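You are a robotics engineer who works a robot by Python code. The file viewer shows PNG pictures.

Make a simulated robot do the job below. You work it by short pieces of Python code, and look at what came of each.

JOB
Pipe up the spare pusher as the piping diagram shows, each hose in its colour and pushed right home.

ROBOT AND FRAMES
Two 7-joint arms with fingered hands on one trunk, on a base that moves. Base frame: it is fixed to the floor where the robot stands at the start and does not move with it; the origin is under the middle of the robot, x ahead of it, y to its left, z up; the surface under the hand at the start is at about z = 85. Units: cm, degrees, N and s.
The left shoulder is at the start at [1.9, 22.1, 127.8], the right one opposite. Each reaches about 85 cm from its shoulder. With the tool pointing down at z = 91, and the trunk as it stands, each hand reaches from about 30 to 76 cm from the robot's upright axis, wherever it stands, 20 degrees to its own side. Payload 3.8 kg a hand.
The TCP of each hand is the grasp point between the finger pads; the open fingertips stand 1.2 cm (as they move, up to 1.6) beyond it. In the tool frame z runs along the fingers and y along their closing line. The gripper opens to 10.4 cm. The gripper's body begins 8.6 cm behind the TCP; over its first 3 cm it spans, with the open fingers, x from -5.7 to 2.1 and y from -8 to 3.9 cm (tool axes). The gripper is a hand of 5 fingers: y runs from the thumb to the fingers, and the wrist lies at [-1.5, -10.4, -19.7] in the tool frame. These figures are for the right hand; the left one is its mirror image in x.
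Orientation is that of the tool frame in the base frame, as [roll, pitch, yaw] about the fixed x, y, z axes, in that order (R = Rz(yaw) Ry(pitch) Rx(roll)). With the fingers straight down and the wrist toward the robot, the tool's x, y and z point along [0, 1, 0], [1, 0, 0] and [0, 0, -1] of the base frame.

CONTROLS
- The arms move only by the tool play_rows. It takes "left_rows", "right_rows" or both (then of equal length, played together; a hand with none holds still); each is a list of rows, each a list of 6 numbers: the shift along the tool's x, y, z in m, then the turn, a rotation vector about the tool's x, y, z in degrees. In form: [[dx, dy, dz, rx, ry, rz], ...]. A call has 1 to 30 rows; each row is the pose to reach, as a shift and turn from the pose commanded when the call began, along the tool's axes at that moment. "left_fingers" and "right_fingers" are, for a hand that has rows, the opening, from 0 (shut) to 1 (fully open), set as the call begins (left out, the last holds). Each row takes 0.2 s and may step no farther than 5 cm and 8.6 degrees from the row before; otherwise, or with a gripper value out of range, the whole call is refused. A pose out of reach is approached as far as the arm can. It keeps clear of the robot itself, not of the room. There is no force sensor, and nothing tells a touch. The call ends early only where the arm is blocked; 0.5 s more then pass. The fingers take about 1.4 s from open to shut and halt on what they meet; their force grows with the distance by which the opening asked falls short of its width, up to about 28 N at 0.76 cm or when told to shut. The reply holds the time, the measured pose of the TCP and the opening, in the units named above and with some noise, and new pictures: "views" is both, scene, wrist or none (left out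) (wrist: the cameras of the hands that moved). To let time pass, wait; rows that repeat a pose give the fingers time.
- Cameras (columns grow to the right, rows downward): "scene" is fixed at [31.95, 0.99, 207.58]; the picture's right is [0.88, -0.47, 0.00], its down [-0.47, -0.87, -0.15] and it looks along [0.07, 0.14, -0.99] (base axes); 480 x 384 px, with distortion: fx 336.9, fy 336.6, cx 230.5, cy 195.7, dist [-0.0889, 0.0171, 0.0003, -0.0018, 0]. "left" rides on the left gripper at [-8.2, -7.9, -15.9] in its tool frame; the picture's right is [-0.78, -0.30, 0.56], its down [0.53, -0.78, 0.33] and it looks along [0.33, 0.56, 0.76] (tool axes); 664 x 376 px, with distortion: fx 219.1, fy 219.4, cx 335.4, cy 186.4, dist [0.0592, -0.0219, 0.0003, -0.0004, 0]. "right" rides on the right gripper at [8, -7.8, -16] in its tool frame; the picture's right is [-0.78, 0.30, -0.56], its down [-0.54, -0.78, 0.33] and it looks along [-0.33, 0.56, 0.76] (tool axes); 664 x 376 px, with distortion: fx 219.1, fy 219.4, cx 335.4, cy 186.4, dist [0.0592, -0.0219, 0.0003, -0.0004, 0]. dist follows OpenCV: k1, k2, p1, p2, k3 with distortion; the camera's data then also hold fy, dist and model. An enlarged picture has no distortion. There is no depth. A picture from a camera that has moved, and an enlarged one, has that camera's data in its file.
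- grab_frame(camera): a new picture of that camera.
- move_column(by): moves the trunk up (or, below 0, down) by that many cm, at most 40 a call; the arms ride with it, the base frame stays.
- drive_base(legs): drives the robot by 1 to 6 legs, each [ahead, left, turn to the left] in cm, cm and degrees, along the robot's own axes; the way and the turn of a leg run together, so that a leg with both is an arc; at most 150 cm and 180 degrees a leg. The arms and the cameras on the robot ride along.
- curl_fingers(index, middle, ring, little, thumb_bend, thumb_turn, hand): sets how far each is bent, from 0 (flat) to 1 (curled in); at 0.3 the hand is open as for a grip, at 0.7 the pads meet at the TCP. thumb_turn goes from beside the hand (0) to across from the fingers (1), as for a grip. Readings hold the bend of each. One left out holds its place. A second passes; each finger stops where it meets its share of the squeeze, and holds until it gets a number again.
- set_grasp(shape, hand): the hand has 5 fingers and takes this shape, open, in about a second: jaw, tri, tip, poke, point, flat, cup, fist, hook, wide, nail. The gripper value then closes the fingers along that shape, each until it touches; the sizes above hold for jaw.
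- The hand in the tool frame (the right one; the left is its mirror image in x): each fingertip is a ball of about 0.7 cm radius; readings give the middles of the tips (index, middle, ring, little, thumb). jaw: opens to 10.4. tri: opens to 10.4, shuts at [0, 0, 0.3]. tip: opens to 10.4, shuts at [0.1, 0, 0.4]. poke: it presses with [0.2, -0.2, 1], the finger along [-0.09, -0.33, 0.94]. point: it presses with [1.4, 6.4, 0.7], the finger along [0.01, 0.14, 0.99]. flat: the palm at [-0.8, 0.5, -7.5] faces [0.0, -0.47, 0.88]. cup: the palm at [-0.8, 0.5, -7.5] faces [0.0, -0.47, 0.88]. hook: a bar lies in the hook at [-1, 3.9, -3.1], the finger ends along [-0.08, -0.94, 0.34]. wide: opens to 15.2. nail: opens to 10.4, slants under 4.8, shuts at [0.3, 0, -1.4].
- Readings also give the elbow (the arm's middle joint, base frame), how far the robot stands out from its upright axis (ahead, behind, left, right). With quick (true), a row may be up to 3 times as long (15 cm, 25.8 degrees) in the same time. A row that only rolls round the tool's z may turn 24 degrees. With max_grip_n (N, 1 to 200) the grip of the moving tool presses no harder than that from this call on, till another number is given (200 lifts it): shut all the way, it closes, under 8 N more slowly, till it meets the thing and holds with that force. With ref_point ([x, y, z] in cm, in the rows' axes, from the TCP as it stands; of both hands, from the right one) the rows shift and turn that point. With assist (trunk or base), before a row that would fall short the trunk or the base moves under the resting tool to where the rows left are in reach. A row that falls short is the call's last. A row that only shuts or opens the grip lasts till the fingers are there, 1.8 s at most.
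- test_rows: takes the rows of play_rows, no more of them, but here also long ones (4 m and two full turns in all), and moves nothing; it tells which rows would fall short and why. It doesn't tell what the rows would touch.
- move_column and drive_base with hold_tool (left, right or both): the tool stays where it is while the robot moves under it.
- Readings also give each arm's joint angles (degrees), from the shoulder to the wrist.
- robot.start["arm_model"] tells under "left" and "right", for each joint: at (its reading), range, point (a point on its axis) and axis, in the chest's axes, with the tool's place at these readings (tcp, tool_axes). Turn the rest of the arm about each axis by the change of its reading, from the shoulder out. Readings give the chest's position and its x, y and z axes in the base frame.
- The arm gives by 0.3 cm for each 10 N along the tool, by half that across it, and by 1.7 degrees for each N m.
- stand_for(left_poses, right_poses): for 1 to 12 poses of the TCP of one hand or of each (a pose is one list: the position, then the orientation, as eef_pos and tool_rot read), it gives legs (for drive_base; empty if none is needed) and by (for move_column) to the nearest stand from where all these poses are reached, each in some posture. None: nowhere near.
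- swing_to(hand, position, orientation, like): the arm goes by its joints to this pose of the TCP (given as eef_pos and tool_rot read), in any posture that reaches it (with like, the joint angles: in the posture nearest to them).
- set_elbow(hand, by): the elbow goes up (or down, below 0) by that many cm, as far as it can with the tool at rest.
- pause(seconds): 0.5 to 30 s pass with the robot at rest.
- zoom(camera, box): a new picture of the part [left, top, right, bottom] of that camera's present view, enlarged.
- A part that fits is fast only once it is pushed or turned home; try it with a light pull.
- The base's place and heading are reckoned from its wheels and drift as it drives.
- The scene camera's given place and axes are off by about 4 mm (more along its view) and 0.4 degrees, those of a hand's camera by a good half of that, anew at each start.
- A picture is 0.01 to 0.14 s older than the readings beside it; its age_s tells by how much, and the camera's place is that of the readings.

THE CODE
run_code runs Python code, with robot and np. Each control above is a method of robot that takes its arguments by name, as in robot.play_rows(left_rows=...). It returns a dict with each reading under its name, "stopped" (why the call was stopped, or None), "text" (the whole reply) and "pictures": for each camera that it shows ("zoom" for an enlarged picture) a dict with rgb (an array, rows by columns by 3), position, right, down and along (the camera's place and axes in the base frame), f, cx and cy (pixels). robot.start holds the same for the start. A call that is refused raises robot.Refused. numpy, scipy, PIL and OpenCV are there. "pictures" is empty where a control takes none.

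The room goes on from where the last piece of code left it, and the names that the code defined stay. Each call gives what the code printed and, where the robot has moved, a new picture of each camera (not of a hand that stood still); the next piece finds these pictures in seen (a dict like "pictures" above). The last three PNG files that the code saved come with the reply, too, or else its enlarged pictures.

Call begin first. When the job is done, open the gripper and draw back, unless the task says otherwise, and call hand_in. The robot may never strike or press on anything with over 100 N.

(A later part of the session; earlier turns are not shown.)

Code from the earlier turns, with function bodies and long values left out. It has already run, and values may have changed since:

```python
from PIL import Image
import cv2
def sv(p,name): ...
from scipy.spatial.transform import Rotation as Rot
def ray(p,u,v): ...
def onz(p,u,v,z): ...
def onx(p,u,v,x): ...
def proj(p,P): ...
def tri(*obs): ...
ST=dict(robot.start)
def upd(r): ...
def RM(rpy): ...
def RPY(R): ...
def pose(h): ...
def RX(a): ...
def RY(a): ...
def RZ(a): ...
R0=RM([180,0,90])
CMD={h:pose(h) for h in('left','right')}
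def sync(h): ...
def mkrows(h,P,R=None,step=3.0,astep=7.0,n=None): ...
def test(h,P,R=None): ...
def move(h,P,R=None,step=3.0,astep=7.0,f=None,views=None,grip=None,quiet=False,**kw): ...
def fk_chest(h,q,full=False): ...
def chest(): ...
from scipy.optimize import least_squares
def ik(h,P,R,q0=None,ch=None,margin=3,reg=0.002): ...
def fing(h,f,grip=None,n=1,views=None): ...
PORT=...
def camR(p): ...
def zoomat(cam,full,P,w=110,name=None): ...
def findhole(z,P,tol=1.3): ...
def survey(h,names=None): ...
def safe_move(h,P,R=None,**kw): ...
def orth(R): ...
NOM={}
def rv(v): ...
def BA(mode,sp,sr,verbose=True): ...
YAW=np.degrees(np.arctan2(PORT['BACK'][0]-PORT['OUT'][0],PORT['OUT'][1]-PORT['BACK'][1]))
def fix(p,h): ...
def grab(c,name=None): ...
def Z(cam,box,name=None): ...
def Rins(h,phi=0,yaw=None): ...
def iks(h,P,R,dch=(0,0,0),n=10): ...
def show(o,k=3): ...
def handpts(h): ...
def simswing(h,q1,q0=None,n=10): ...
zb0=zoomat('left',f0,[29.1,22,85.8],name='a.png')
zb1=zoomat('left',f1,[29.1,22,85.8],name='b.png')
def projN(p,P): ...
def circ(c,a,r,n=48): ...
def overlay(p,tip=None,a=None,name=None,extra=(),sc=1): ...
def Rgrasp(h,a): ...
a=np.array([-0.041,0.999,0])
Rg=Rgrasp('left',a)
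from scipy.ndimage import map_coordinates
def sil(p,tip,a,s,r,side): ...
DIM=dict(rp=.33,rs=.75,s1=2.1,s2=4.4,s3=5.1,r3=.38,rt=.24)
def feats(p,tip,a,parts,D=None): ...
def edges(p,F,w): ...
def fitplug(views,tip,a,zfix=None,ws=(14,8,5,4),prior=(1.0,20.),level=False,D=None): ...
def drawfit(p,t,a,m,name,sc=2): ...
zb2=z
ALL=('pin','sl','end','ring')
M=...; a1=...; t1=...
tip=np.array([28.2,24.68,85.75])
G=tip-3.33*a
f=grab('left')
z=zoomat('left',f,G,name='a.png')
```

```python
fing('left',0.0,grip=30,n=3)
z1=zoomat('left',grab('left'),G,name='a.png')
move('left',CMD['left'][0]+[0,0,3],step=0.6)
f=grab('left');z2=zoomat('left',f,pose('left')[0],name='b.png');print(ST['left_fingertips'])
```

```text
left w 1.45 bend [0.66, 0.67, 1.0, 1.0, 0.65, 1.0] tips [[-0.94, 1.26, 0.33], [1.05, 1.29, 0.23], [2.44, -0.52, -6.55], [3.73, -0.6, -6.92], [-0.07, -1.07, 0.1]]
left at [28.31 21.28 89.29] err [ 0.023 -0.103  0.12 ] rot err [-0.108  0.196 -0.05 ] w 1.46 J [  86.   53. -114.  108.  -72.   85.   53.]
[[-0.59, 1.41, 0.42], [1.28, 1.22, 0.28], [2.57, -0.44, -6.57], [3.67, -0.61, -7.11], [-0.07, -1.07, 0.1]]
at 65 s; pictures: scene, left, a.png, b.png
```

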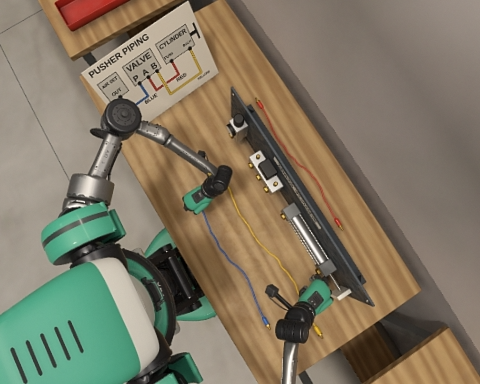

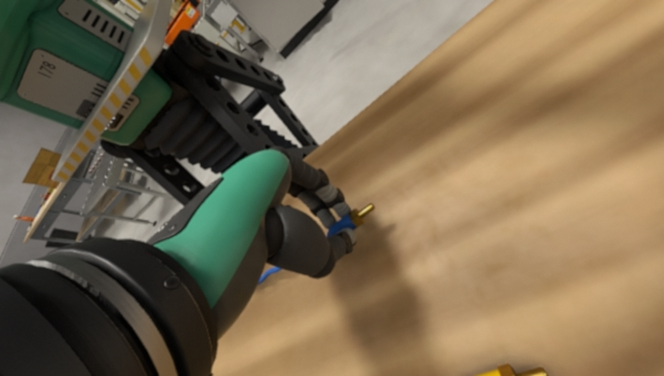

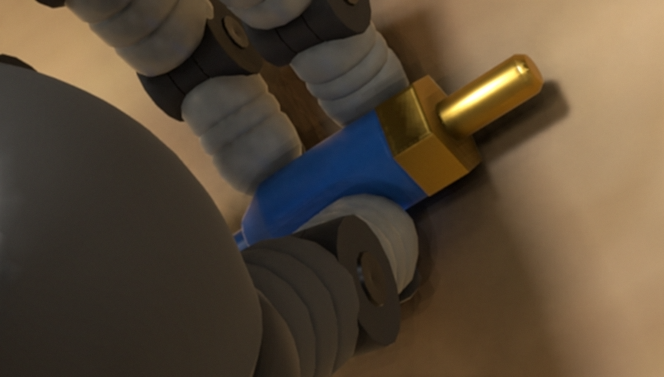

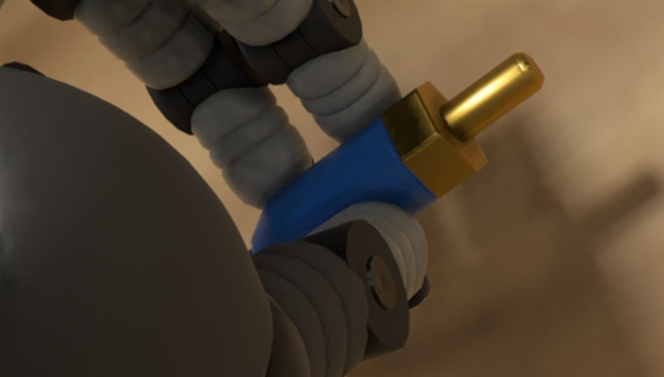

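```python
BOX={'left':[305,185,415,247],'right':[256,185,366,247]}
za=Z('left',BOX['left'],'a.png')
upd(robot.pause(seconds=3));print(ST['left_fingertips'],ST['left_gripper_width'])
zb=Z('left',BOX['left'],'b.png')
```

```text
[[-0.64, 1.34, 0.37], [1.28, 1.22, 0.28], [2.57, -0.44, -6.57], [3.67, -0.61, -7.11], [0.02, -0.93, 0.07]] 1.41
at 68 s; pictures: scene, a.png, b.png
```

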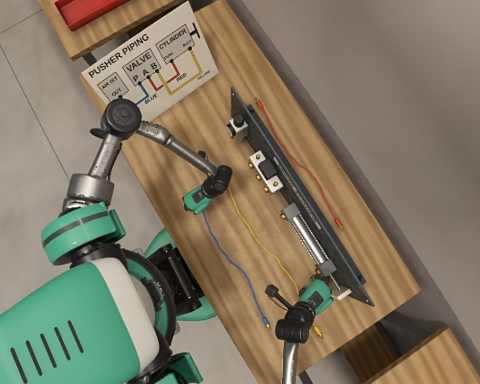

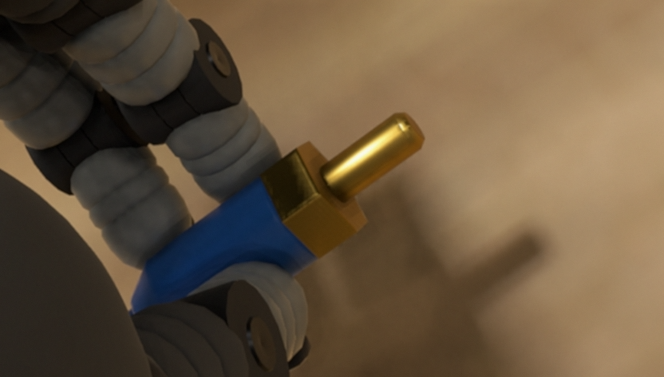

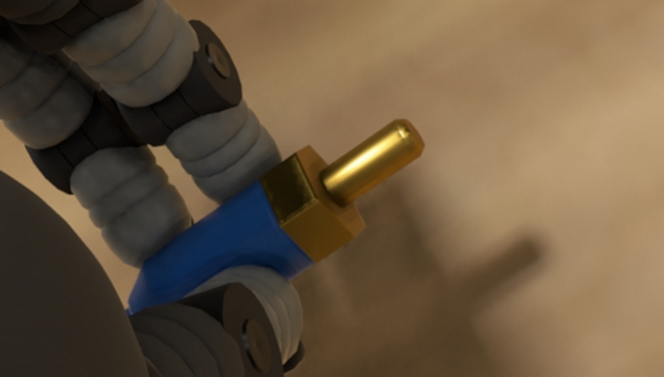

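```python
def intool(p):
    t,R=p['tool'];q=dict(p);q['position']=R.T@(p['position']-t)
    for k in('right','down','along'):q[k]=R.T@p[k]
    return q
HP=('pin','sl+','end','ring')
def sidechk(p,tip,a):
    return [projN(p,sil(p,tip,a,3.2,.75,s))[0] for s in(1,-1)]
print(sidechk(intool(zb),np.array([-3.5,0.1,.4]),np.array([-1.,0,0])))
fing('left',0.0,grip=14,n=2)
zs=[]
for i in range(3):
    zs.append(Z('left',BOX['left']));upd(robot.pause(seconds=3))
for z_ in [za,zb]+zs:
    t_,a_,M=fitplug([(intool(z_),('pin','end','ring','sl+'))],[-3.5,0.35,.3],[-1,0.05,-.03],ws=(20,10,5,4))
drawfit(intool(z_),t_,a_,M[0],'a.png');print(ST['left_fingertips'],ST['left_gripper_width'])
```

```text
[array([274.251, 286.956]), array([222.049, 198.448])]
left w 1.37 bend [0.68, 0.65, 1.0, 1.0, 0.65, 1.0] tips [[-0.8, 1.08, 0.22], [0.76, 1.36, 0.28], [2.57, -0.44, -6.57], [3.67, -0.61, -7.11], [0.3, -1.17, 0.07]]
tip [-3.334  0.252  0.412] a [-0.999  0.043  0.012] med res 0.26 n ok 27 / 42
tip [-3.294  0.16   0.406] a [-1.     0.025  0.018] med res 0.17 n ok 27 / 42
tip [-2.445  0.094  0.852] a [-0.542 -0.446 -0.713] med res 0.0 n ok 19 / 42
tip [-3.534 -0.046 -0.75 ] a [-0.831  0.251  0.496] med res 0.0 n ok 20 / 42
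tip [-3.533 -0.111 -0.775] a [-0.832  0.232  0.504] med res 0.0 n ok 19 / 42
[[-0.81, 1.3, 0.39], [0.84, 1.18, 0.34], [2.57, -0.44, -6.57], [3.67, -0.61, -7.11], [-0.12, -1.12, 0.19]] 1.18
at 78 s; pictures: scene, a.png
```

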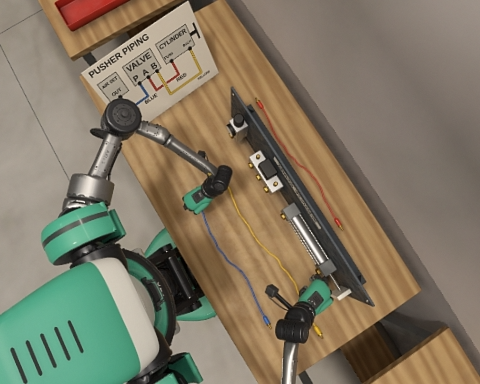

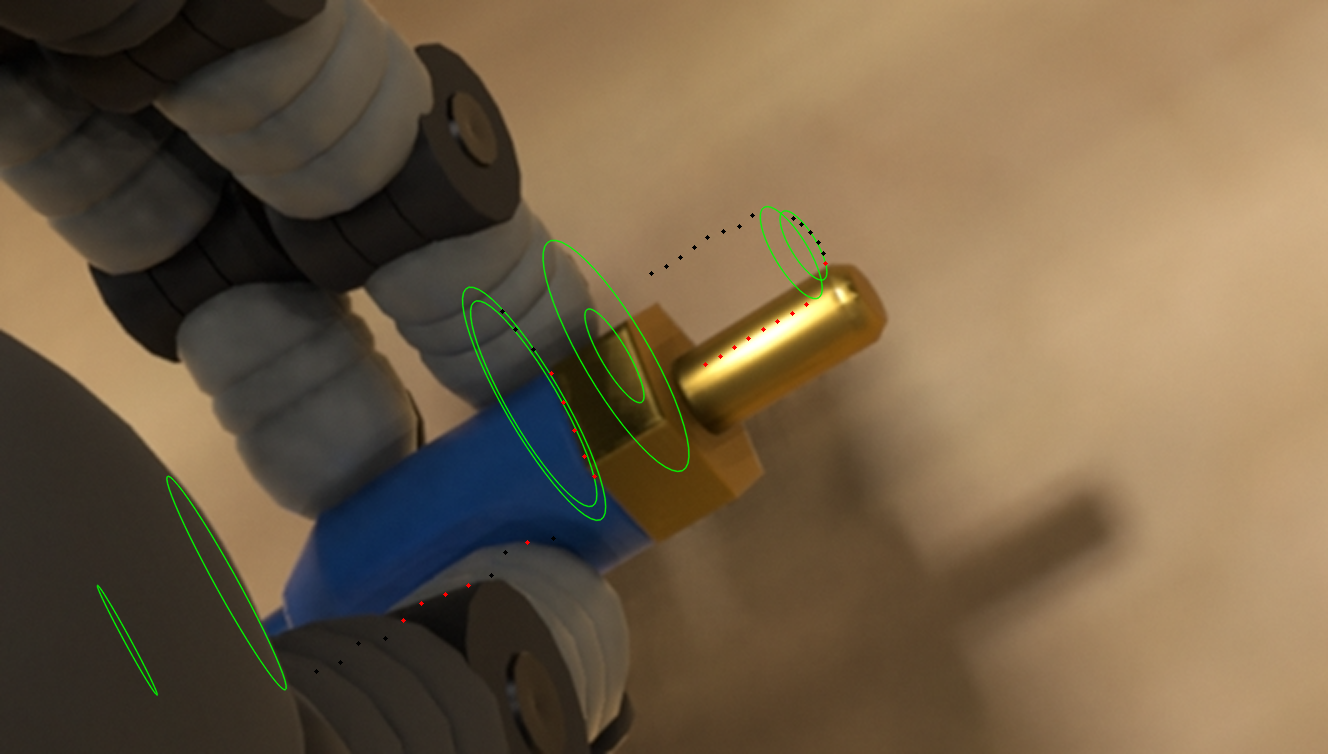

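```python
HP=('pin','end','ring','sl-')
q=intool(zs[-1]);t0=onz(q,432,152,.45);t1=onz(q,205,260,.45);a0=(t0-t1)/np.linalg.norm(t0-t1);print(t0,a0)
ims=[]
for z_ in zs:
    t_,a_,M=fitplug([(intool(z_),HP)],t0,a0,ws=(12,8,5,4))
    ims.append(z_['rgb'][100:377,100:480])
drawfit(intool(z_),t_,a_,M[0],'a.png');Image.fromarray(np.hstack(ims)).save('b.png')
```

```text
[-3.403 -0.14   0.45 ] [-0.995 -0.097  0.   ]
tip [-3.634 -0.179  0.21 ] a [-0.994 -0.066 -0.091] med res 0.0 n ok 16 / 42
tip [-3.489 -0.012  0.396] a [-0.998  0.026  0.051] med res 0.32 n ok 30 / 42
tip [-3.446 -0.061  0.44 ] a [-1.    -0.013  0.026] med res 0.33 n ok 31 / 42
at 78 s; pictures: a.png, b.png
```

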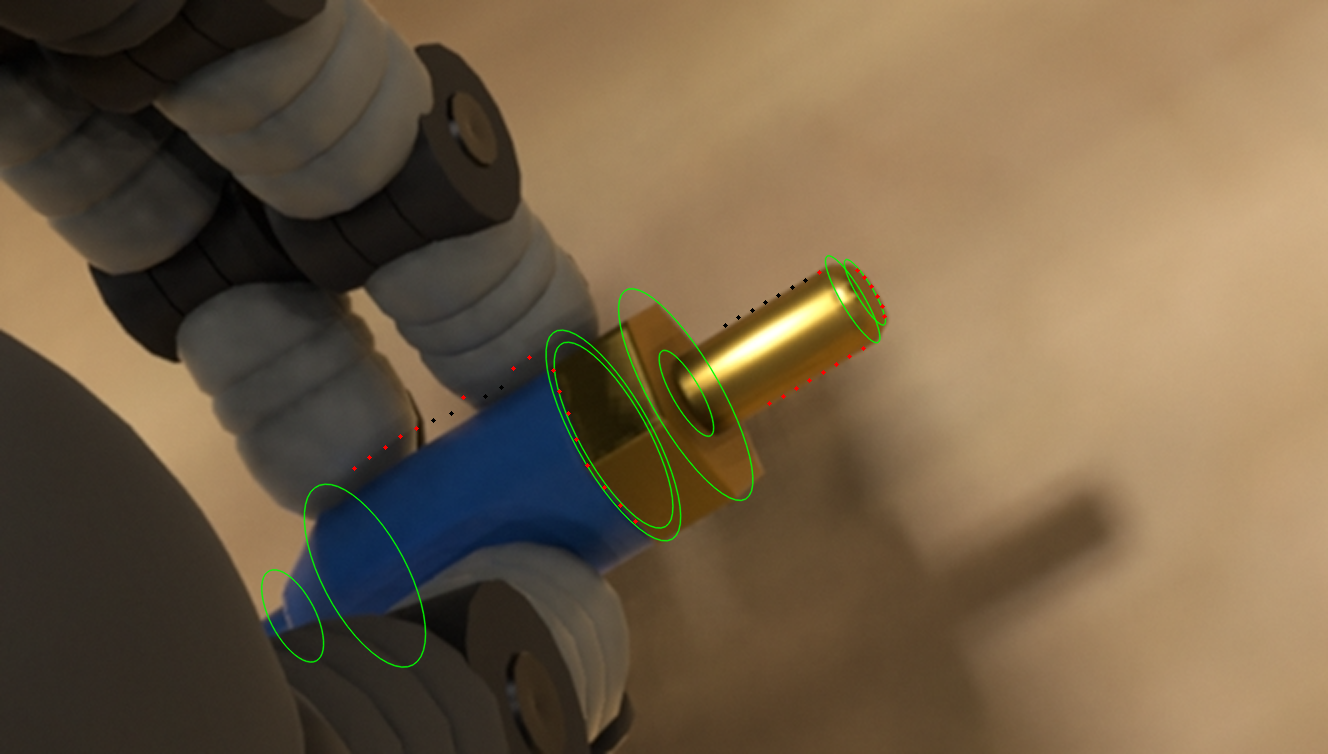

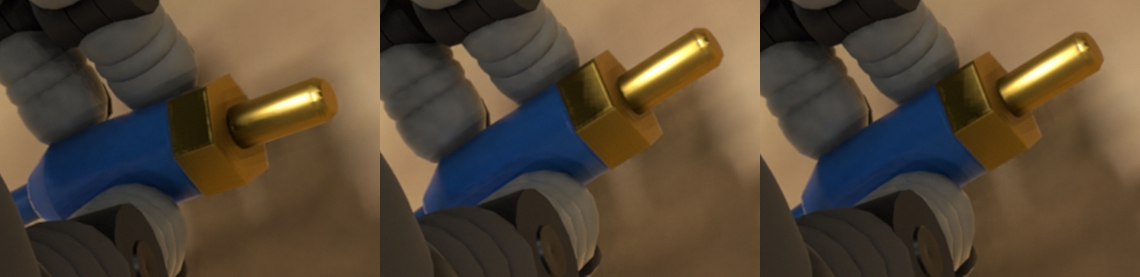

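```python
move('left',[G[0]-.05,G[1]+.03,86.7],Rg,step=0.8)
fing('left',0.33,grip=200)
move('left',[G[0],G[1],92],Rg,step=1.5)
f=grab('left');z=zoomat('left',f,G,name='a.png')
def lookR(h,C,T,uv,up):
    # tool pose so that camera at C sees T at pixel uv ; 'up' = wished world direction of tool -z
    d=np.array([(uv[0]-335.4)/219.1,(uv[1]-186.4)/219.4,1]);d=NOM[h][1]@d/np.linalg.norm(d)
    w=np.array(T,float)-np.array(C,float);w/=np.linalg.norm(w)
    R=Rot.align_vectors([w,np.array(up,float)],[d,[0,0,-1]],weights=[np.inf,1])[0].as_matrix()
    return np.array(C,float)-R@NOM[h][0],R
for uv in [(150,250),(200,300),(100,150)]:
  for C in ([30,-2,104],[32,-2,110]):
    P,R=lookR('right',C,[32,21,100],uv,[-.3,-.3,1]);q,e,pts=ik('right',P,R);print(uv,P,RPY(R),q.round(),round(e,2),pts[5].round(),pts[3].round())
```

```text
left at [28.38 21.36 86.75] err [ 0.093 -0.023  0.05 ] rot err [-0.012  0.3   -0.05 ] w 1.18 J [  83.   52. -114.  105.  -73.   83.   51.]
left w 3.52 bend [0.56, 0.57, 0.96, 0.97, 0.56, 1.0] tips [[-0.82, 2.53, 0.5], [0.92, 2.36, 0.26], [2.51, -0.68, -5.69], [3.63, -0.82, -6.33], [0.07, -2.52, 0.33]]
left at [28.5  21.36 92.08] err [0.163 0.007 0.08 ] rot err [-0.108  0.196 -0.05 ] w 3.52 J [  90.   55. -113.  111.  -69.   88.   54.]
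(150, 250) [43.005 11.563 98.508] [114.941 -44.733 154.572] [  40.   34.  -80.   96. -115.  -25. -154.] 0.0 [34. -9. 97.] [ 18. -36. 107.]
(150, 250) [ 43.965  11.279 102.015] [128.983 -35.308 151.686] [  46.   37.  -74.  103. -133.   -4. -140.] 0.0 [ 37. -10. 105.] [ 20. -37. 110.]
(200, 300) [ 21.269  15.48  102.79 ] [-119.716   57.095  -32.337] [  91.   29. -113.  124.  -48.   24.    9.] 0.01 [ 28.  -3. 114.] [ 29. -34. 125.]
(200, 300) [ 21.693  13.596 104.188] [-134.697   46.195  -37.962] [ 103.   24. -112.  122.  -48.   37.   20.] 0.0 [ 29.  -0. 120.] [ 29. -31. 131.]
(100, 150) [44.175  8.406 95.396] [133.115 -29.613 140.753] [  25.   34.  -58.  103. -152.    2. -141.] 0.0 [ 34. -11. 100.] [ 13. -36. 104.]
(100, 150) [45.667  7.632 99.817] [142.649 -18.303 143.056] [  54.   42.  -79.  108. -158.   11. -123.] 0.0 [ 37. -11. 108.] [ 21. -40. 113.]
at 83 s; pictures: scene, left, a.png
```

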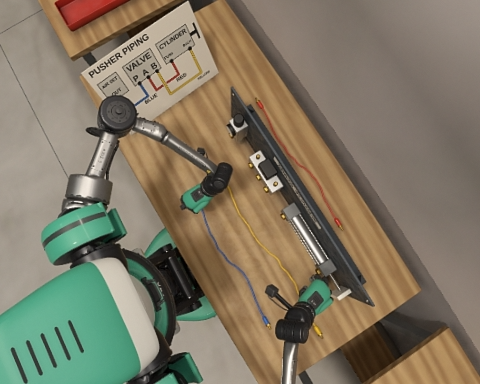

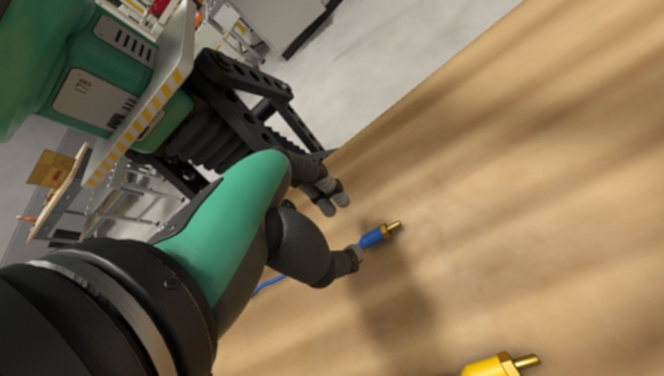

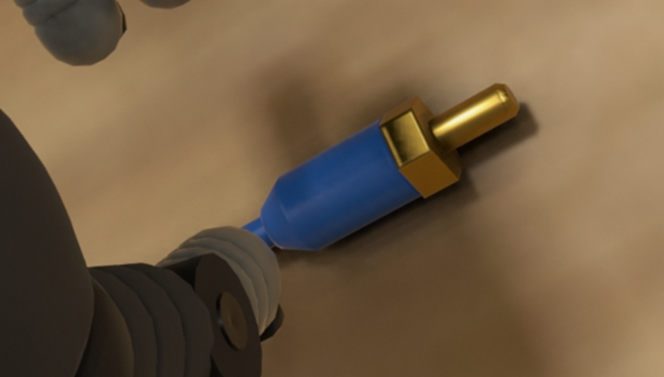

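```python
move('left',[29,21,100],Rg)
fing('left',0.16)
P,R=lookR('right',[30,-8,106],[29,21,101],(150,230),[-.3,-.3,1]);print(P,RPY(R))
safe_move('right',[45,-12,106],RZ(35)@RY(-20)@R0)
safe_move('right',P,R)
f=grab('right');z=zoomat('right',f,[29,21,103],w=170)
pl,Rl=pose('left')
ex=[circ(pl+Rl@np.array(t),Rl[:,0],.7) for t in np.array(ST['left_fingertips'])[[0,1,4]]]
overlay(z,name='a.png',extra=ex,sc=2);
```

```text
left at [ 28.96  21.03 100.19] err [-0.04  0.03  0.19] rot err [-0.104  0.096 -0.05 ] w 3.52 J [  97.   58. -108.  116.  -62.   96.   58.]
left w 1.59 bend [0.66, 0.66, 0.95, 0.97, 0.64, 1.0] tips [[-0.9, 1.31, 0.23], [0.91, 1.23, 0.24], [2.46, -0.64, -5.64], [3.62, -0.83, -6.35], [0.01, -1.15, 0.22]]
[ 41.583   7.22  101.826] [114.88  -33.141 163.921]
right at [ 44.88 -11.96 105.92] err [-0.12  0.04 -0.08] rot err [ 0.  -0.   0.2] w 1.45 J [  99.   72. -110.  132. -139.   32. -128.]
right at [ 41.53   7.24 101.81] err [-0.053  0.02  -0.016] rot err [-0.189  0.012 -0.101] w 1.45 J [  42.   43.  -76.  101. -150.  -25. -127.]
at 89 s; pictures: scene, right, left, a.png
```

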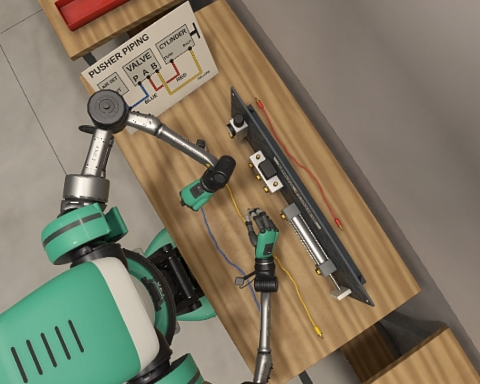

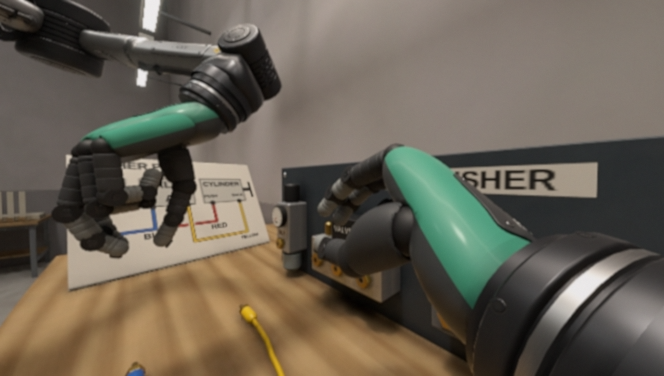

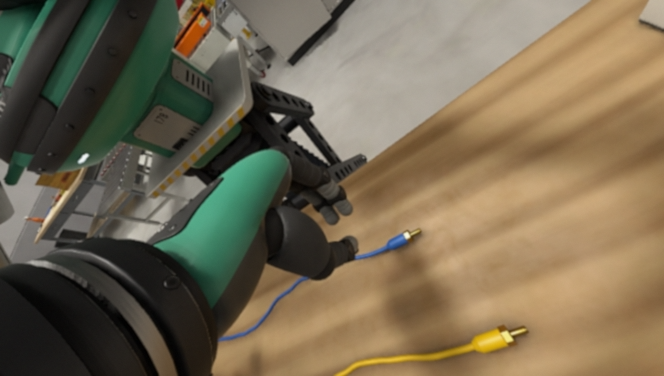

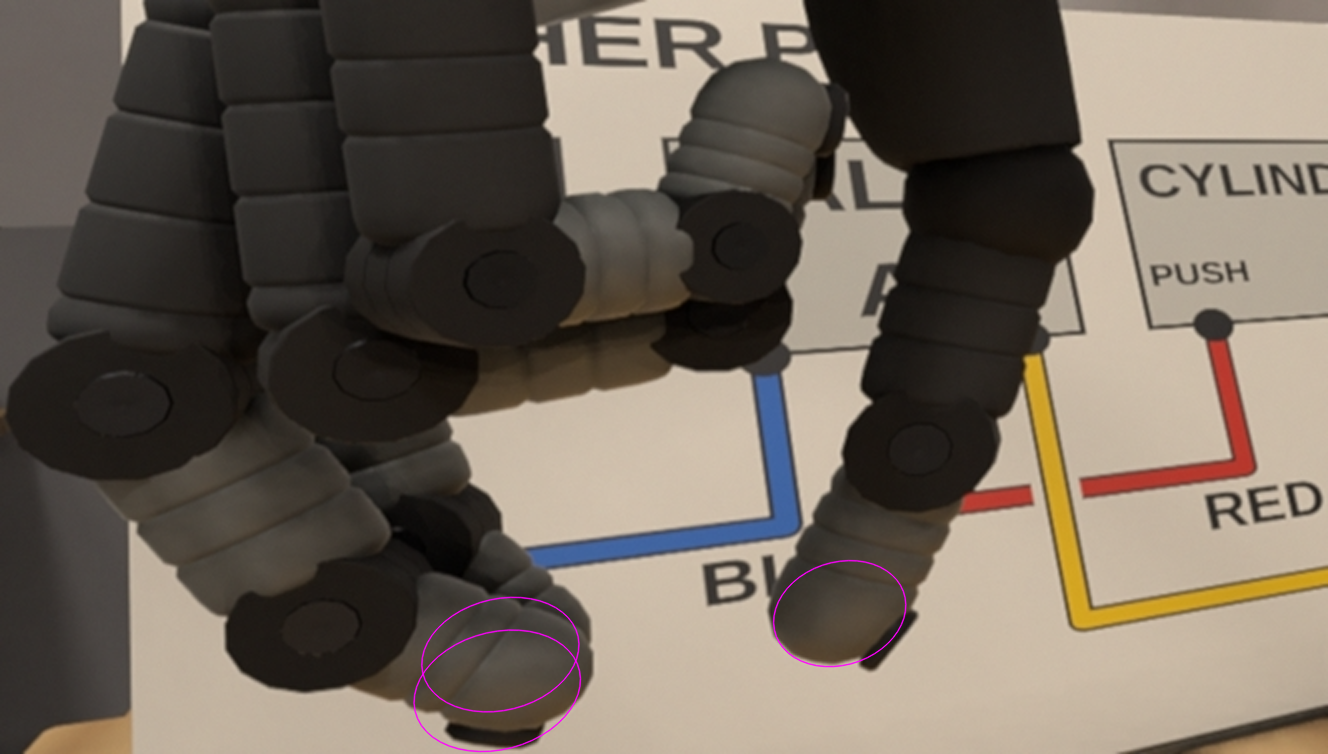

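```python
P,R=lookR('right',[30,-5,107],[28.3,21,86],(170,300),[-.3,-.3,1]);print(P,RPY(R))
safe_move('right',P,R)
fing('left',0.33)
move('left',[28.3,21.4,90],Rg)
fl=grab('left');zl_=zoomat('left',fl,G);fr=grab('right');zr_=zoomat('right',fr,G)
tip,a,M=fitplug([(zl_,ALL)],[28.4,24.7,85.75],[-0.04,1,0],zfix=85.75,level=True,ws=(25,14,8,5,4))
drawfit(zl_,tip,a,M[0],'a.png');drawfit(zr_,tip,a,None,'b.png');
```

```text
[23.053  0.859 89.66 ] [-131.992   -6.691    7.754]
right at [22.73  0.74 89.65] err [-0.323 -0.119 -0.01 ] rot err [-0.119  0.075 -0.067] w 1.45 J [  88.   34. -124.  136.   50.  -59. -164.]
left w 3.46 bend [0.57, 0.57, 0.95, 0.96, 0.57, 1.0] tips [[-0.8, 2.47, 0.44], [0.88, 2.38, 0.41], [2.45, -0.68, -5.53], [3.6, -0.8, -6.26], [0.04, -2.5, 0.24]]
left at [28.56 21.44 90.05] err [0.26 0.04 0.05] rot err [-0.012  0.3   -0.05 ] w 3.49 J [  87.   54. -114.  109.  -71.   86.   53.]
tip [28.384 24.986 85.75 ] a [-0.037  0.999  0.   ] med res 0.38 n ok 54 / 54
at 96 s; pictures: scene, right, left, a.png, b.png
```

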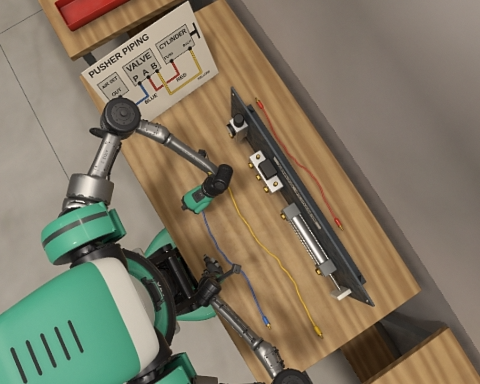

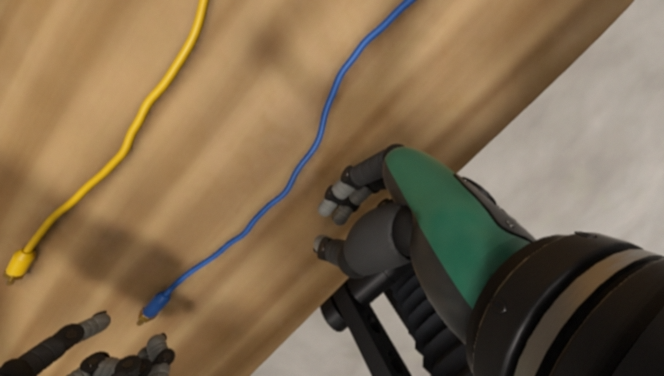

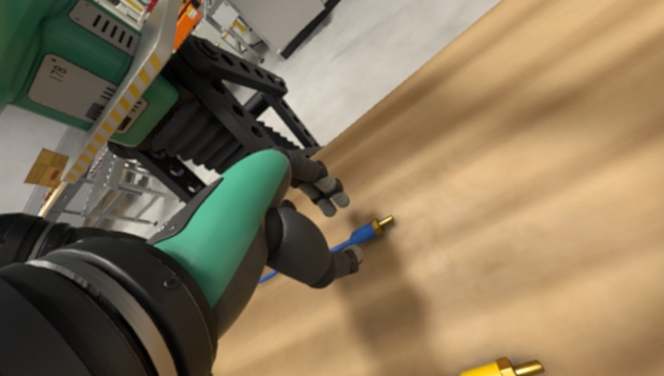

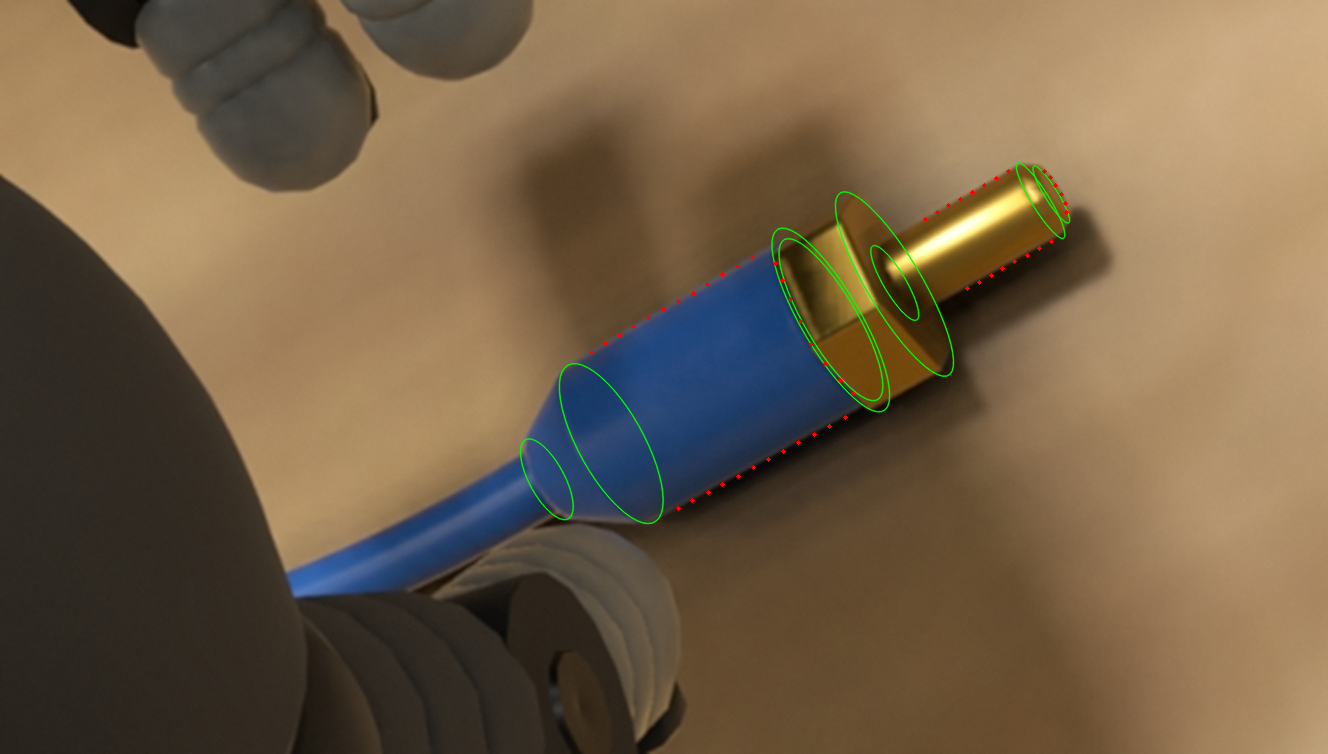

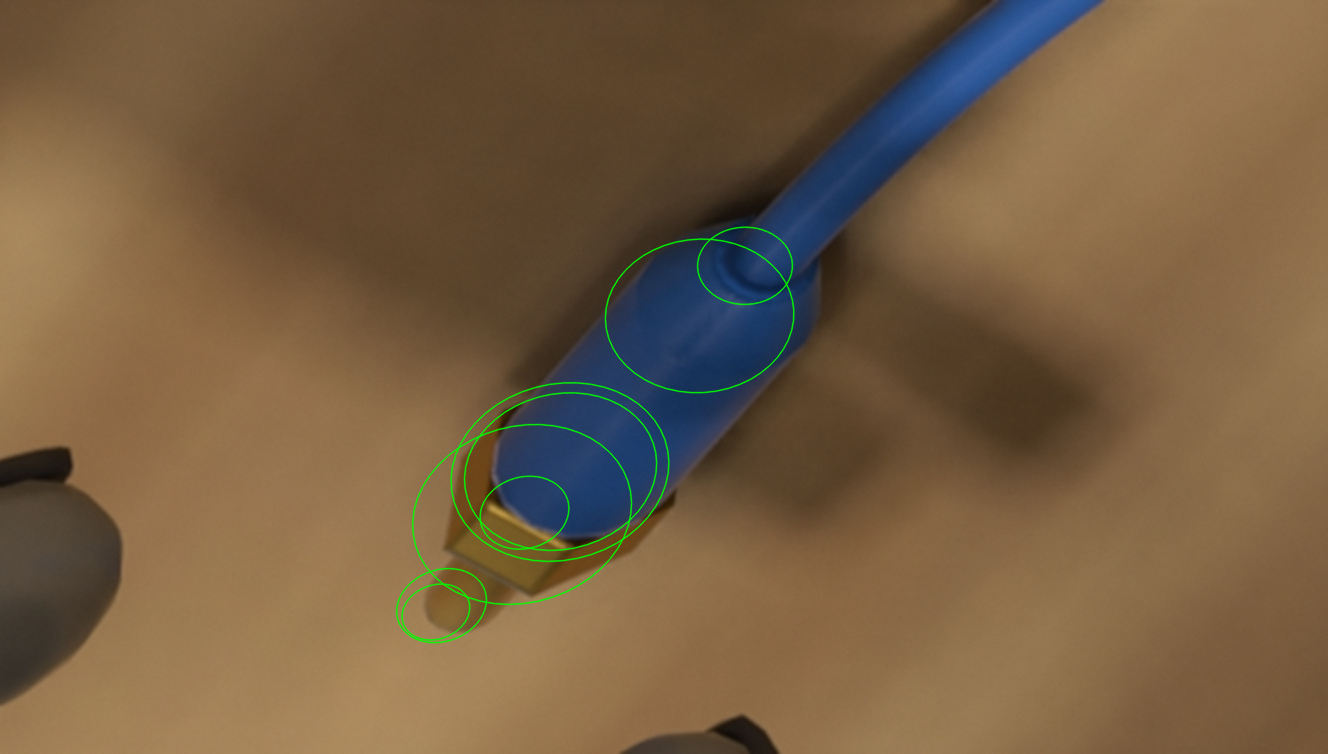

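```python
safe_move('right',[30,-8,100],CMD['right'][1])
def Rgrasp(h,a,tilt=0):
    a=np.array([a[0],a[1],0.]);a/=np.linalg.norm(a);x=a if h=='right' else -a;z=np.array([0,0,-1.])
    return np.c_[x,np.cross(z,x),z]@RX(-tilt)   # tilt>0: thumb side lower
Rg=Rgrasp('left',a,5);print(Rg@[0,-1.3,0.1],Rg@[0,1.3,0.33])
G=tip-3.2*a
def goto(h,P,R=None,step=1.0,tol=0.07,n=2,**kw):
    # move, then trim by the measured error
    P=np.array(P,float);move(h,P,R,step=step,quiet=True,**kw)
    for i in range(n):
        e=pose(h)[0]-P
        if np.abs(e).max()<tol: break
        move(h,CMD[h][0]-0.7*e,step=step,quiet=True)
    print(h,'at',pose(h)[0],'err',pose(h)[0]-P,'cmd off',CMD[h][0]-P)
goto('left',[G[0],G[1],87],Rg)
move('left',CMD['left'][0]+[0,0,-1.08],step=0.4)
fing('left',0.0,grip=20,n=5)
z1=Z('left',BOX['left'],'a.png')
move('left',CMD['left'][0]+[0,0,2],step=0.6);print(ST['left_fingertips'],ST['left_gripper_width'])
z2=Z('left',BOX['left'])
upd(robot.pause(seconds=4));print(ST['left_fingertips'],ST['left_gripper_width'])
z3=Z('left',BOX['left'])
Image.fromarray(np.hstack([z['rgb'][60:377,80:480] for z in(z1,z2,z3)])).save('a.png')
```

```text
SKIP [30, -8, 100] right hand would fall short: row 3, 4 (row 3: joint 3, 7 at its end (1 is at the shoulder); short by 1.5 cm and 0.0 degrees; another posture of the arm reaches the last pose; with assist the robot looks for a place from which the rows are in reach)
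right fingertips at the last pose, as now bent (base frame): [[31.1, -8.6, 98.8],
[ 1.285  0.048 -0.213] [-1.323 -0.049 -0.215]
left at [28.55 21.78 87.  ] err [ 0.048 -0.008  0.   ] cmd off [ 0.064 -0.001 -0.021]
left at [28.66 21.74 86.33] err [ 0.094 -0.047  0.431] rot err [ 0.216 -0.392  0.282] w 3.57 J [  82.   49. -114.  100.  -69.   86.   48.]
left w 0.57 bend [0.7, 0.71, 1.0, 1.0, 0.63, 1.0] tips [[-0.77, 0.57, 0.33], [1.32, 0.51, 0.24], [2.49, -0.61, -6.44], [3.66, -0.75, -6.88], [0.0, -1.74, 0.28]]
left at [28.66 21.82 87.74] err [ 0.094  0.033 -0.159] rot err [0.096 0.104 0.183] w 0.36 J [  83.   50. -114.  101.  -68.   88.   48.]
[[-0.43, 0.62, 0.36], [1.03, 0.48, 0.29], [2.49, -0.32, -6.59], [3.76, -0.57, -7.1], [0.25, -1.71, 0.27]] 0.36
[[-0.81, -0.4, 0.09], [0.86, 0.42, 0.55], [2.49, -0.32, -6.59], [3.76, -0.57, -7.1], [0.28, -0.24, 0.0]] 0.03
at 107 s; pictures: scene, left, a.png
```

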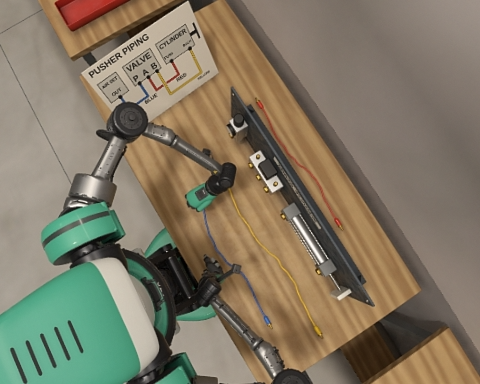

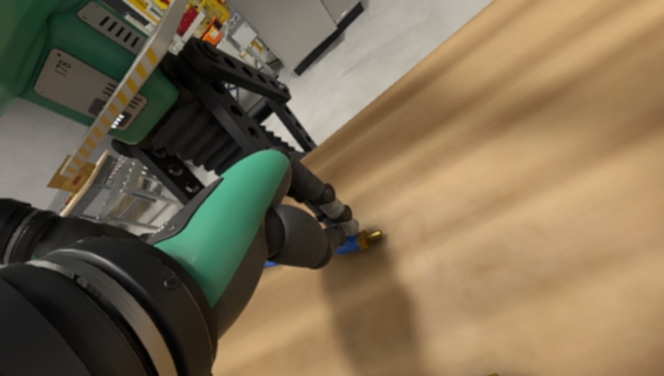

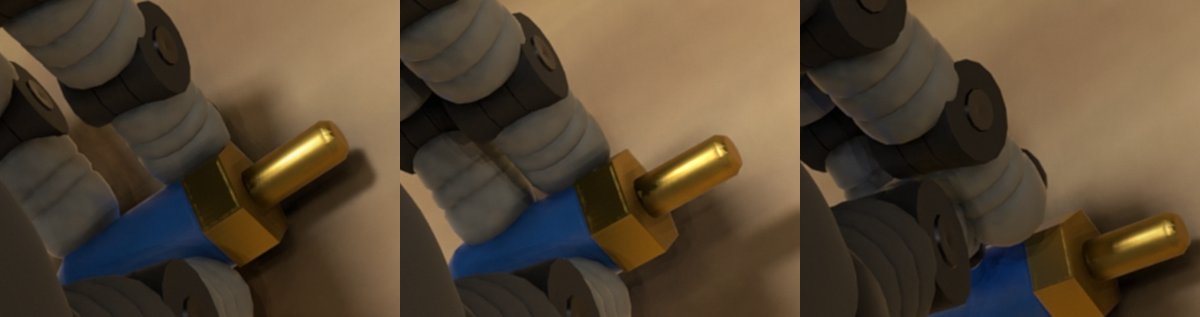

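```python
move('left',CMD['left'][0]+[0,0,3],step=1.5)
fing('left',0.33,grip=200)
Rg=Rgrasp('left',a,0)
move('left',[28.4,21.4,91],Rg)
Pb=np.array([41.583,7.22,101.826]);Rb=RM([114.88,-33.141,163.921])
print(test('right',Pb,Rb))
```

```text
left at [28.59 21.88 90.82] err [ 0.024  0.093 -0.079] rot err [0.1   0.004 0.183] w 0.03 J [  87.   52. -113.  105.  -66.   90.   50.]
left w 3.41 bend [0.56, 0.57, 0.95, 0.96, 0.57, 1.0] tips [[-0.95, 2.38, 0.41], [0.92, 2.47, 0.36], [2.5, -0.66, -5.6], [3.69, -0.74, -6.2], [-0.08, -2.54, 0.24]]
left at [28.37 21.52 90.97] err [-0.03  0.12 -0.03] rot err [ 0.1    0.004 -0.217] w 3.43 J [  88.   54. -114.  110.  -71.   86.   53.]
every row is in reach
right fingertips at the last pose, as now bent (base frame): [[41.7, 8.2, 103.3], [43.1, 7.8, 102.3], [42.9, 1.2, 101.9], [43.8, 0.4, 101.4], [40.6, 7.1, 100.6]]
at 110 s; pictures: scene, left
```

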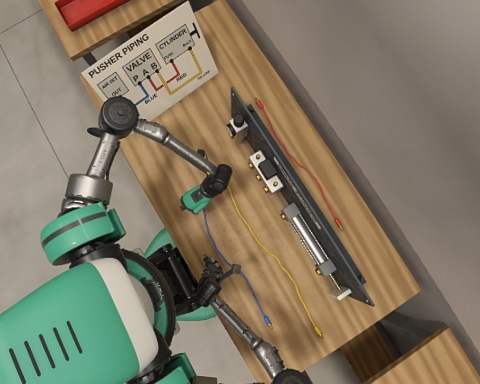

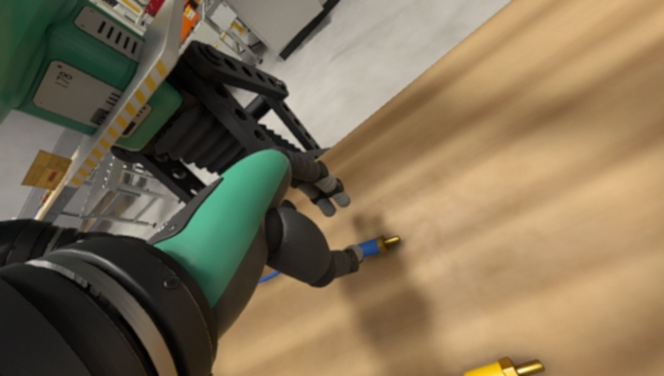

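```python
move('right',Pb,Rb)
FR=grab('right');FS=grab('scene')
za_=Z('right',[250,140,410,300],'a.png');zs_=Z('scene',[205,75,295,147],'b.png');zs2_=Z('scene',[300,230,400,310],'c.png')
```

```text
right at [ 41.45   7.13 101.68] err [-0.133 -0.09  -0.146] rot err [-0.053  0.18   0.345] w 1.45 J [  84.   35. -129.  101.  -99.  -51. -153.]
at 114 s; pictures: scene, right, a.png, b.png, c.png
```

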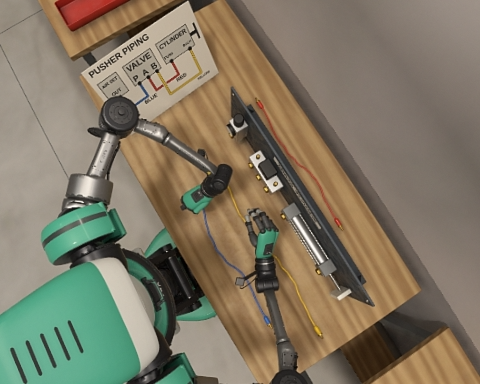

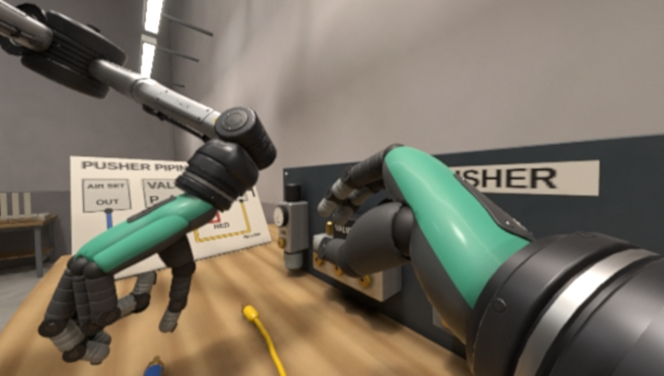

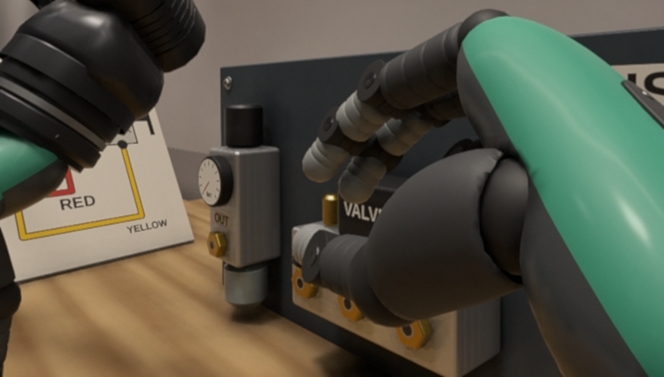

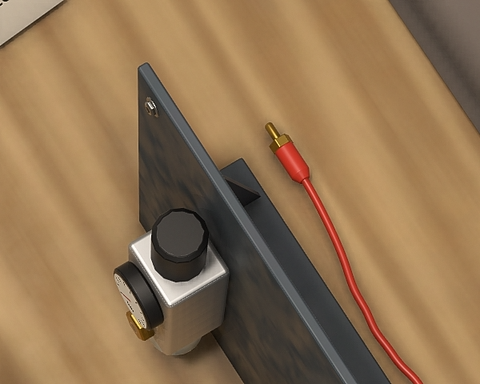

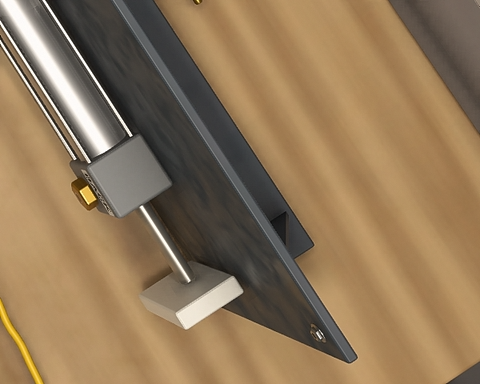

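```python
RP=RZ(YAW)
def toP(X): return (np.asarray(X)-PORT['A']*[1,1,0])@RP
c1=tri((za_,221,68),(zs_,139,67));print('panel top-left front',c1,toP(c1[0]))
print('back',toP(onz(zs_,148,63,c1[0][2])),'bottom',toP(onz(zs_,140,220,85)),'top right',toP(onz(zs2_,349,362,c1[0][2])),toP(onz(zs2_,357,357,c1[0][2])))
k=tri((za_,244,106),(zs_,179,234));print('knob',k,toP(k[0]))
g=tri((za_,209,181),(zs_,128,298));print('gauge',g,toP(g[0]))
print('foot',toP(onz(zs_,242,159,86)),toP(onz(zs2_,314,245,86)))
b1=tri((FR,69,156),(FS,81,76));print('board top left',b1, 'board bottom',onz(FR,271,241,85),onz(FS,218,72,85),onz(FS,130,134,85),onz(FS,189,1,b1[0][2]))
print('red plug',onz(zs_,269,124,85.75),onz(zs_,306,181,85.75))
for n in PORT: print(n,toP(PORT[n]))
print('table',onz(FS,420,291,85),onz(FS,222,0,85),onz(FS,255,383,85),onz(FS,115,120,85))
```

```text
panel top-left front (array([ 55.375,  45.176, 108.83 ]), array([0.334, 0.334])) [  6.373  27.129 108.83 ]
back [  7.263  26.907 108.83 ] bottom [ 6.807 26.985 85.   ] top right [  6.456 -51.877 108.83 ] [  7.053 -51.894 108.83 ]
knob (array([ 53.386,  36.14 , 104.809]), array([0.297, 0.297])) [  3.828  18.234 104.809]
gauge (array([49.795, 36.103, 98.13 ]), array([0.279, 0.279])) [ 0.241 18.42  98.13 ]
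foot [15.427 26.711 86.   ] [ 15.271 -51.763  86.   ]
board top left (array([ 15.272,  69.863, 111.466]), array([0.265, 0.265])) board bottom [59.481 65.066 85.   ] [59.933 63.789 85.   ] [18.272 56.987 85.   ] [ 57.532  77.616 111.466]
red plug [67.569 46.865 85.75 ] [67.828 41.701 85.75 ]
OUT [-0.026 18.008 92.442]
P [-0.008  5.002 92.452]
A [ 0.     0.    92.458]
B [ 0.005 -5.004 92.465]
PUSH [  0.007 -16.008  92.495]
BACK [ -0.026 -37.968  92.595]
table [ 85.475 -46.049  85.   ] [76.952 92.572 85.   ] [ 17.396 -44.466  85.   ] [15.504 64.984 85.   ]
at 114 s; pictures: none, as the robot has not moved
```

```python
BOXES={'panel':([6.3,-52,85],[7.4,27.2,109.1]),'foot':([7,-52,85],[15.5,27,86.3]),'airset':([1,15.8,88],[6.4,20.4,101]),'gauge':([0.1,16,96],[1.2,20.4,100.2]),'knob':([2,16.4,100],[5.5,20,105]),
'valve':([1,-7.7,90],[6.4,7.7,95]),'vbox':([1.3,-3,95],[6.4,3,99]),'sil1':([2.5,4,95],[4.5,6.3,97.2]),'sil2':([2.5,-6.3,95],[4.5,-4,97.2]),'cyl':([1,-40.5,90],[6.4,-13.5,95]),'rod':([0.5,-49,89],[6.4,-40,96])}
for n in PORT:
    p=toP(PORT[n]);BOXES['f'+n]=([0,p[1]-1.2,p[2]-1.2],[1,p[1]+1.2,p[2]+1.2])
HS=[(.87,1.4,.3,.7),(-.87,1.4,.3,.7),(0,-1.4,.2,.7),(1,3,-.3,.85),(-1,3,-.3,.85),(1.2,5,-3,1.15),(-1,5,-3,1.15),(-2.8,2.6,-3.3,1.1),(-4.3,1.5,-4.3,1.1),(1.1,3,-7.5,1.35),(-1.5,3,-7.5,1.35),(-4.6,2,-8.5,1.3),(0,-2.3,-1.8,.85),(0,-3.3,-5,1.4),(0,-3.8,-8,1.9),(-1.5,-2,-10.5,3.7),(-1.5,-6,-14,4.0),(-1.5,-10.4,-19.7,4.8),(8.5,-8.4,-17,2.7)]
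HN=['idx','mid','th','idxD','midD','idxP','midP','ringP','litP','idxM','midM','litM','thI','thM','thB','palm','flange','wrist','cam']
SHIFT=np.zeros(3)
def spheres(h,P,R,pts=None,skip=()):
    S=np.array(HS);S[:,0]*=1 if h=='right' else -1
    C=S[:,:3]@R.T+P;r=S[:,3];nm=list(HN)
    if pts is not None:
        t=np.linspace(.1,1,8)[:,None];C=np.r_[C,pts[5]+(pts[3]-pts[5])*t];r=np.r_[r,[3.2]*7+[6]];nm+=['fore']*7+['elbow']
    k=[i for i,n in enumerate(nm) if n not in skip]
    return C[k],r[k],[nm[i] for i in k]
def clear(h,P,R,pts=None,skip=(),k=3,other=None):
    C,r,nm=spheres(h,np.array(P,float),R,pts,skip);out=[];U=toP(C)
    for b,(lo,hi) in BOXES.items():
        d=np.linalg.norm(np.maximum(np.maximum(np.array(lo)-U,U-np.array(hi)),0),axis=1)-r;i=d.argmin();out.append((d[i],nm[i],b))
    d=C[:,2]-85-r;i=d.argmin();out.append((d[i],nm[i],'table'))
    # diagram board: plane through its bottom edge, leaning back
    W=C-SHIFT;b0=np.array([18.3,57,85]);e=np.array([41.6,6.8,0]);e/=np.linalg.norm(e);s=np.array([-3,12.9,26.5]);s=s-(s@e)*e;L=np.linalg.norm(s);s/=L
    q=b0+np.outer(np.clip((W-b0)@e,0,42.5),e)+np.outer(np.clip((W-b0)@s,0,L),s);d=np.linalg.norm(W-q,axis=1)-r;i=d.argmin();out.append((d[i],nm[i],'board'))
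    if other is not None:
        C2,r2,n2=other;D=np.linalg.norm(C[:,None]-C2[None],axis=2)-r[:,None]-r2[None];i,j=np.unravel_index(D.argmin(),D.shape);out.append((D[i,j],nm[i],'other '+n2[j]))
    out.sort();return [(round(float(a),1),b,c) for a,b,c in out[:k]]
def armpts(h):
    c,Rc=chest();return fk_chest(h,ST[h+'_joint angles'],True)[2]@Rc.T+c
def oth(h):
    o='left' if h=='right' else 'right';return spheres(o,*pose(o),armpts(o))
def pathclear(h,P,R=None,n=8,skip=()):
    p0,Rc=CMD[h];R=Rc if R is None else R;w=Rot.from_matrix(Rc.T@R).as_rotvec();q=np.array(ST[h+'_joint angles']);best=[];O=oth(h)
    for t in np.linspace(0,1,n+1)[1:]:
        Pt_=p0+(np.array(P)-p0)*t;Rt_=Rc@Rot.from_rotvec(w*t).as_matrix();q,e,pts=ik(h,Pt_,Rt_,q,reg=0.01)
        best+=[c+(round(t,2),) for c in clear(h,Pt_,Rt_,pts,skip,1,O)]
    return min(best),q.round()
def safe_move(h,P,R=None,margin=1.5,skip=(),**kw):
    t=test(h,P,R)
    if not t.startswith('every row is in reach'):
        print('SKIP',P,t[:330]);return False
    c,q=pathclear(h,P,R,skip=skip)
    if c[0]<margin: print('SKIP clearance',P,c);return False
    move(h,P,R,**kw);return True
print(clear('right',*pose('right'),armpts('right'),other=oth('right')))
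move('left',[29,21,100],Rg)
ims=[]
for shape,f_ in(('nail',0.25),('nail',0.14),('tip',0.14)):
    if ST['left_shape']!=shape: upd(robot.set_grasp(shape=shape,hand='left'))
    fing('left',f_,n=5)
    f=grab('right');z=zoomat('right',f,[29,21,102.5],w=170);pl,Rl=pose('left')
    ex=[circ(pl+Rl@np.array(t),Rl[:,0],.7) for t in np.array(ST['left_fingertips'])[[0,4]]]
    ims.append(overlay(z,extra=ex))
Image.fromarray(np.vstack(ims)).save('a.png')
zc=zoomat('scene',grab('scene'),pl+Rl@[-8.2,-7.9,-15.9],w=80,name='b.png')
```

```text
[(8.6, 'idxD', 'other wrist'), (8.7, 'litP', 'cyl'), (9.1, 'litP', 'fPUSH')]
left at [ 28.94  21.32 100.24] err [-0.06  0.32  0.24] rot err [ 0.103 -0.096 -0.217] w 3.43 J [  96.   58. -107.  116.  -63.   96.   58.]
left w 2.68 bend [0.71, 0.93, 0.95, 0.96, 0.5, 1.0] tips [[-0.21, 2.03, -1.32], [0.91, -0.42, -4.65], [2.46, -0.64, -5.55], [3.69, -0.74, -6.2], [-0.2, -2.06, -1.54]]
left w 1.45 bend [0.73, 0.93, 0.95, 0.96, 0.5, 1.0] tips [[-0.31, 1.56, -1.35], [0.91, -0.42, -4.65], [2.46, -0.64, -5.55], [3.69, -0.74, -6.2], [-0.32, -1.54, -1.54]]
left w 1.27 bend [0.64, 0.93, 0.95, 0.96, 0.65, 1.0] tips [[-0.11, 1.39, 0.4], [0.91, -0.42, -4.65], [2.48, -0.66, -5.57], [3.69, -0.74, -6.2], [-0.06, -1.52, 0.24]]
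at 124 s; pictures: scene, left, a.png, b.png
```

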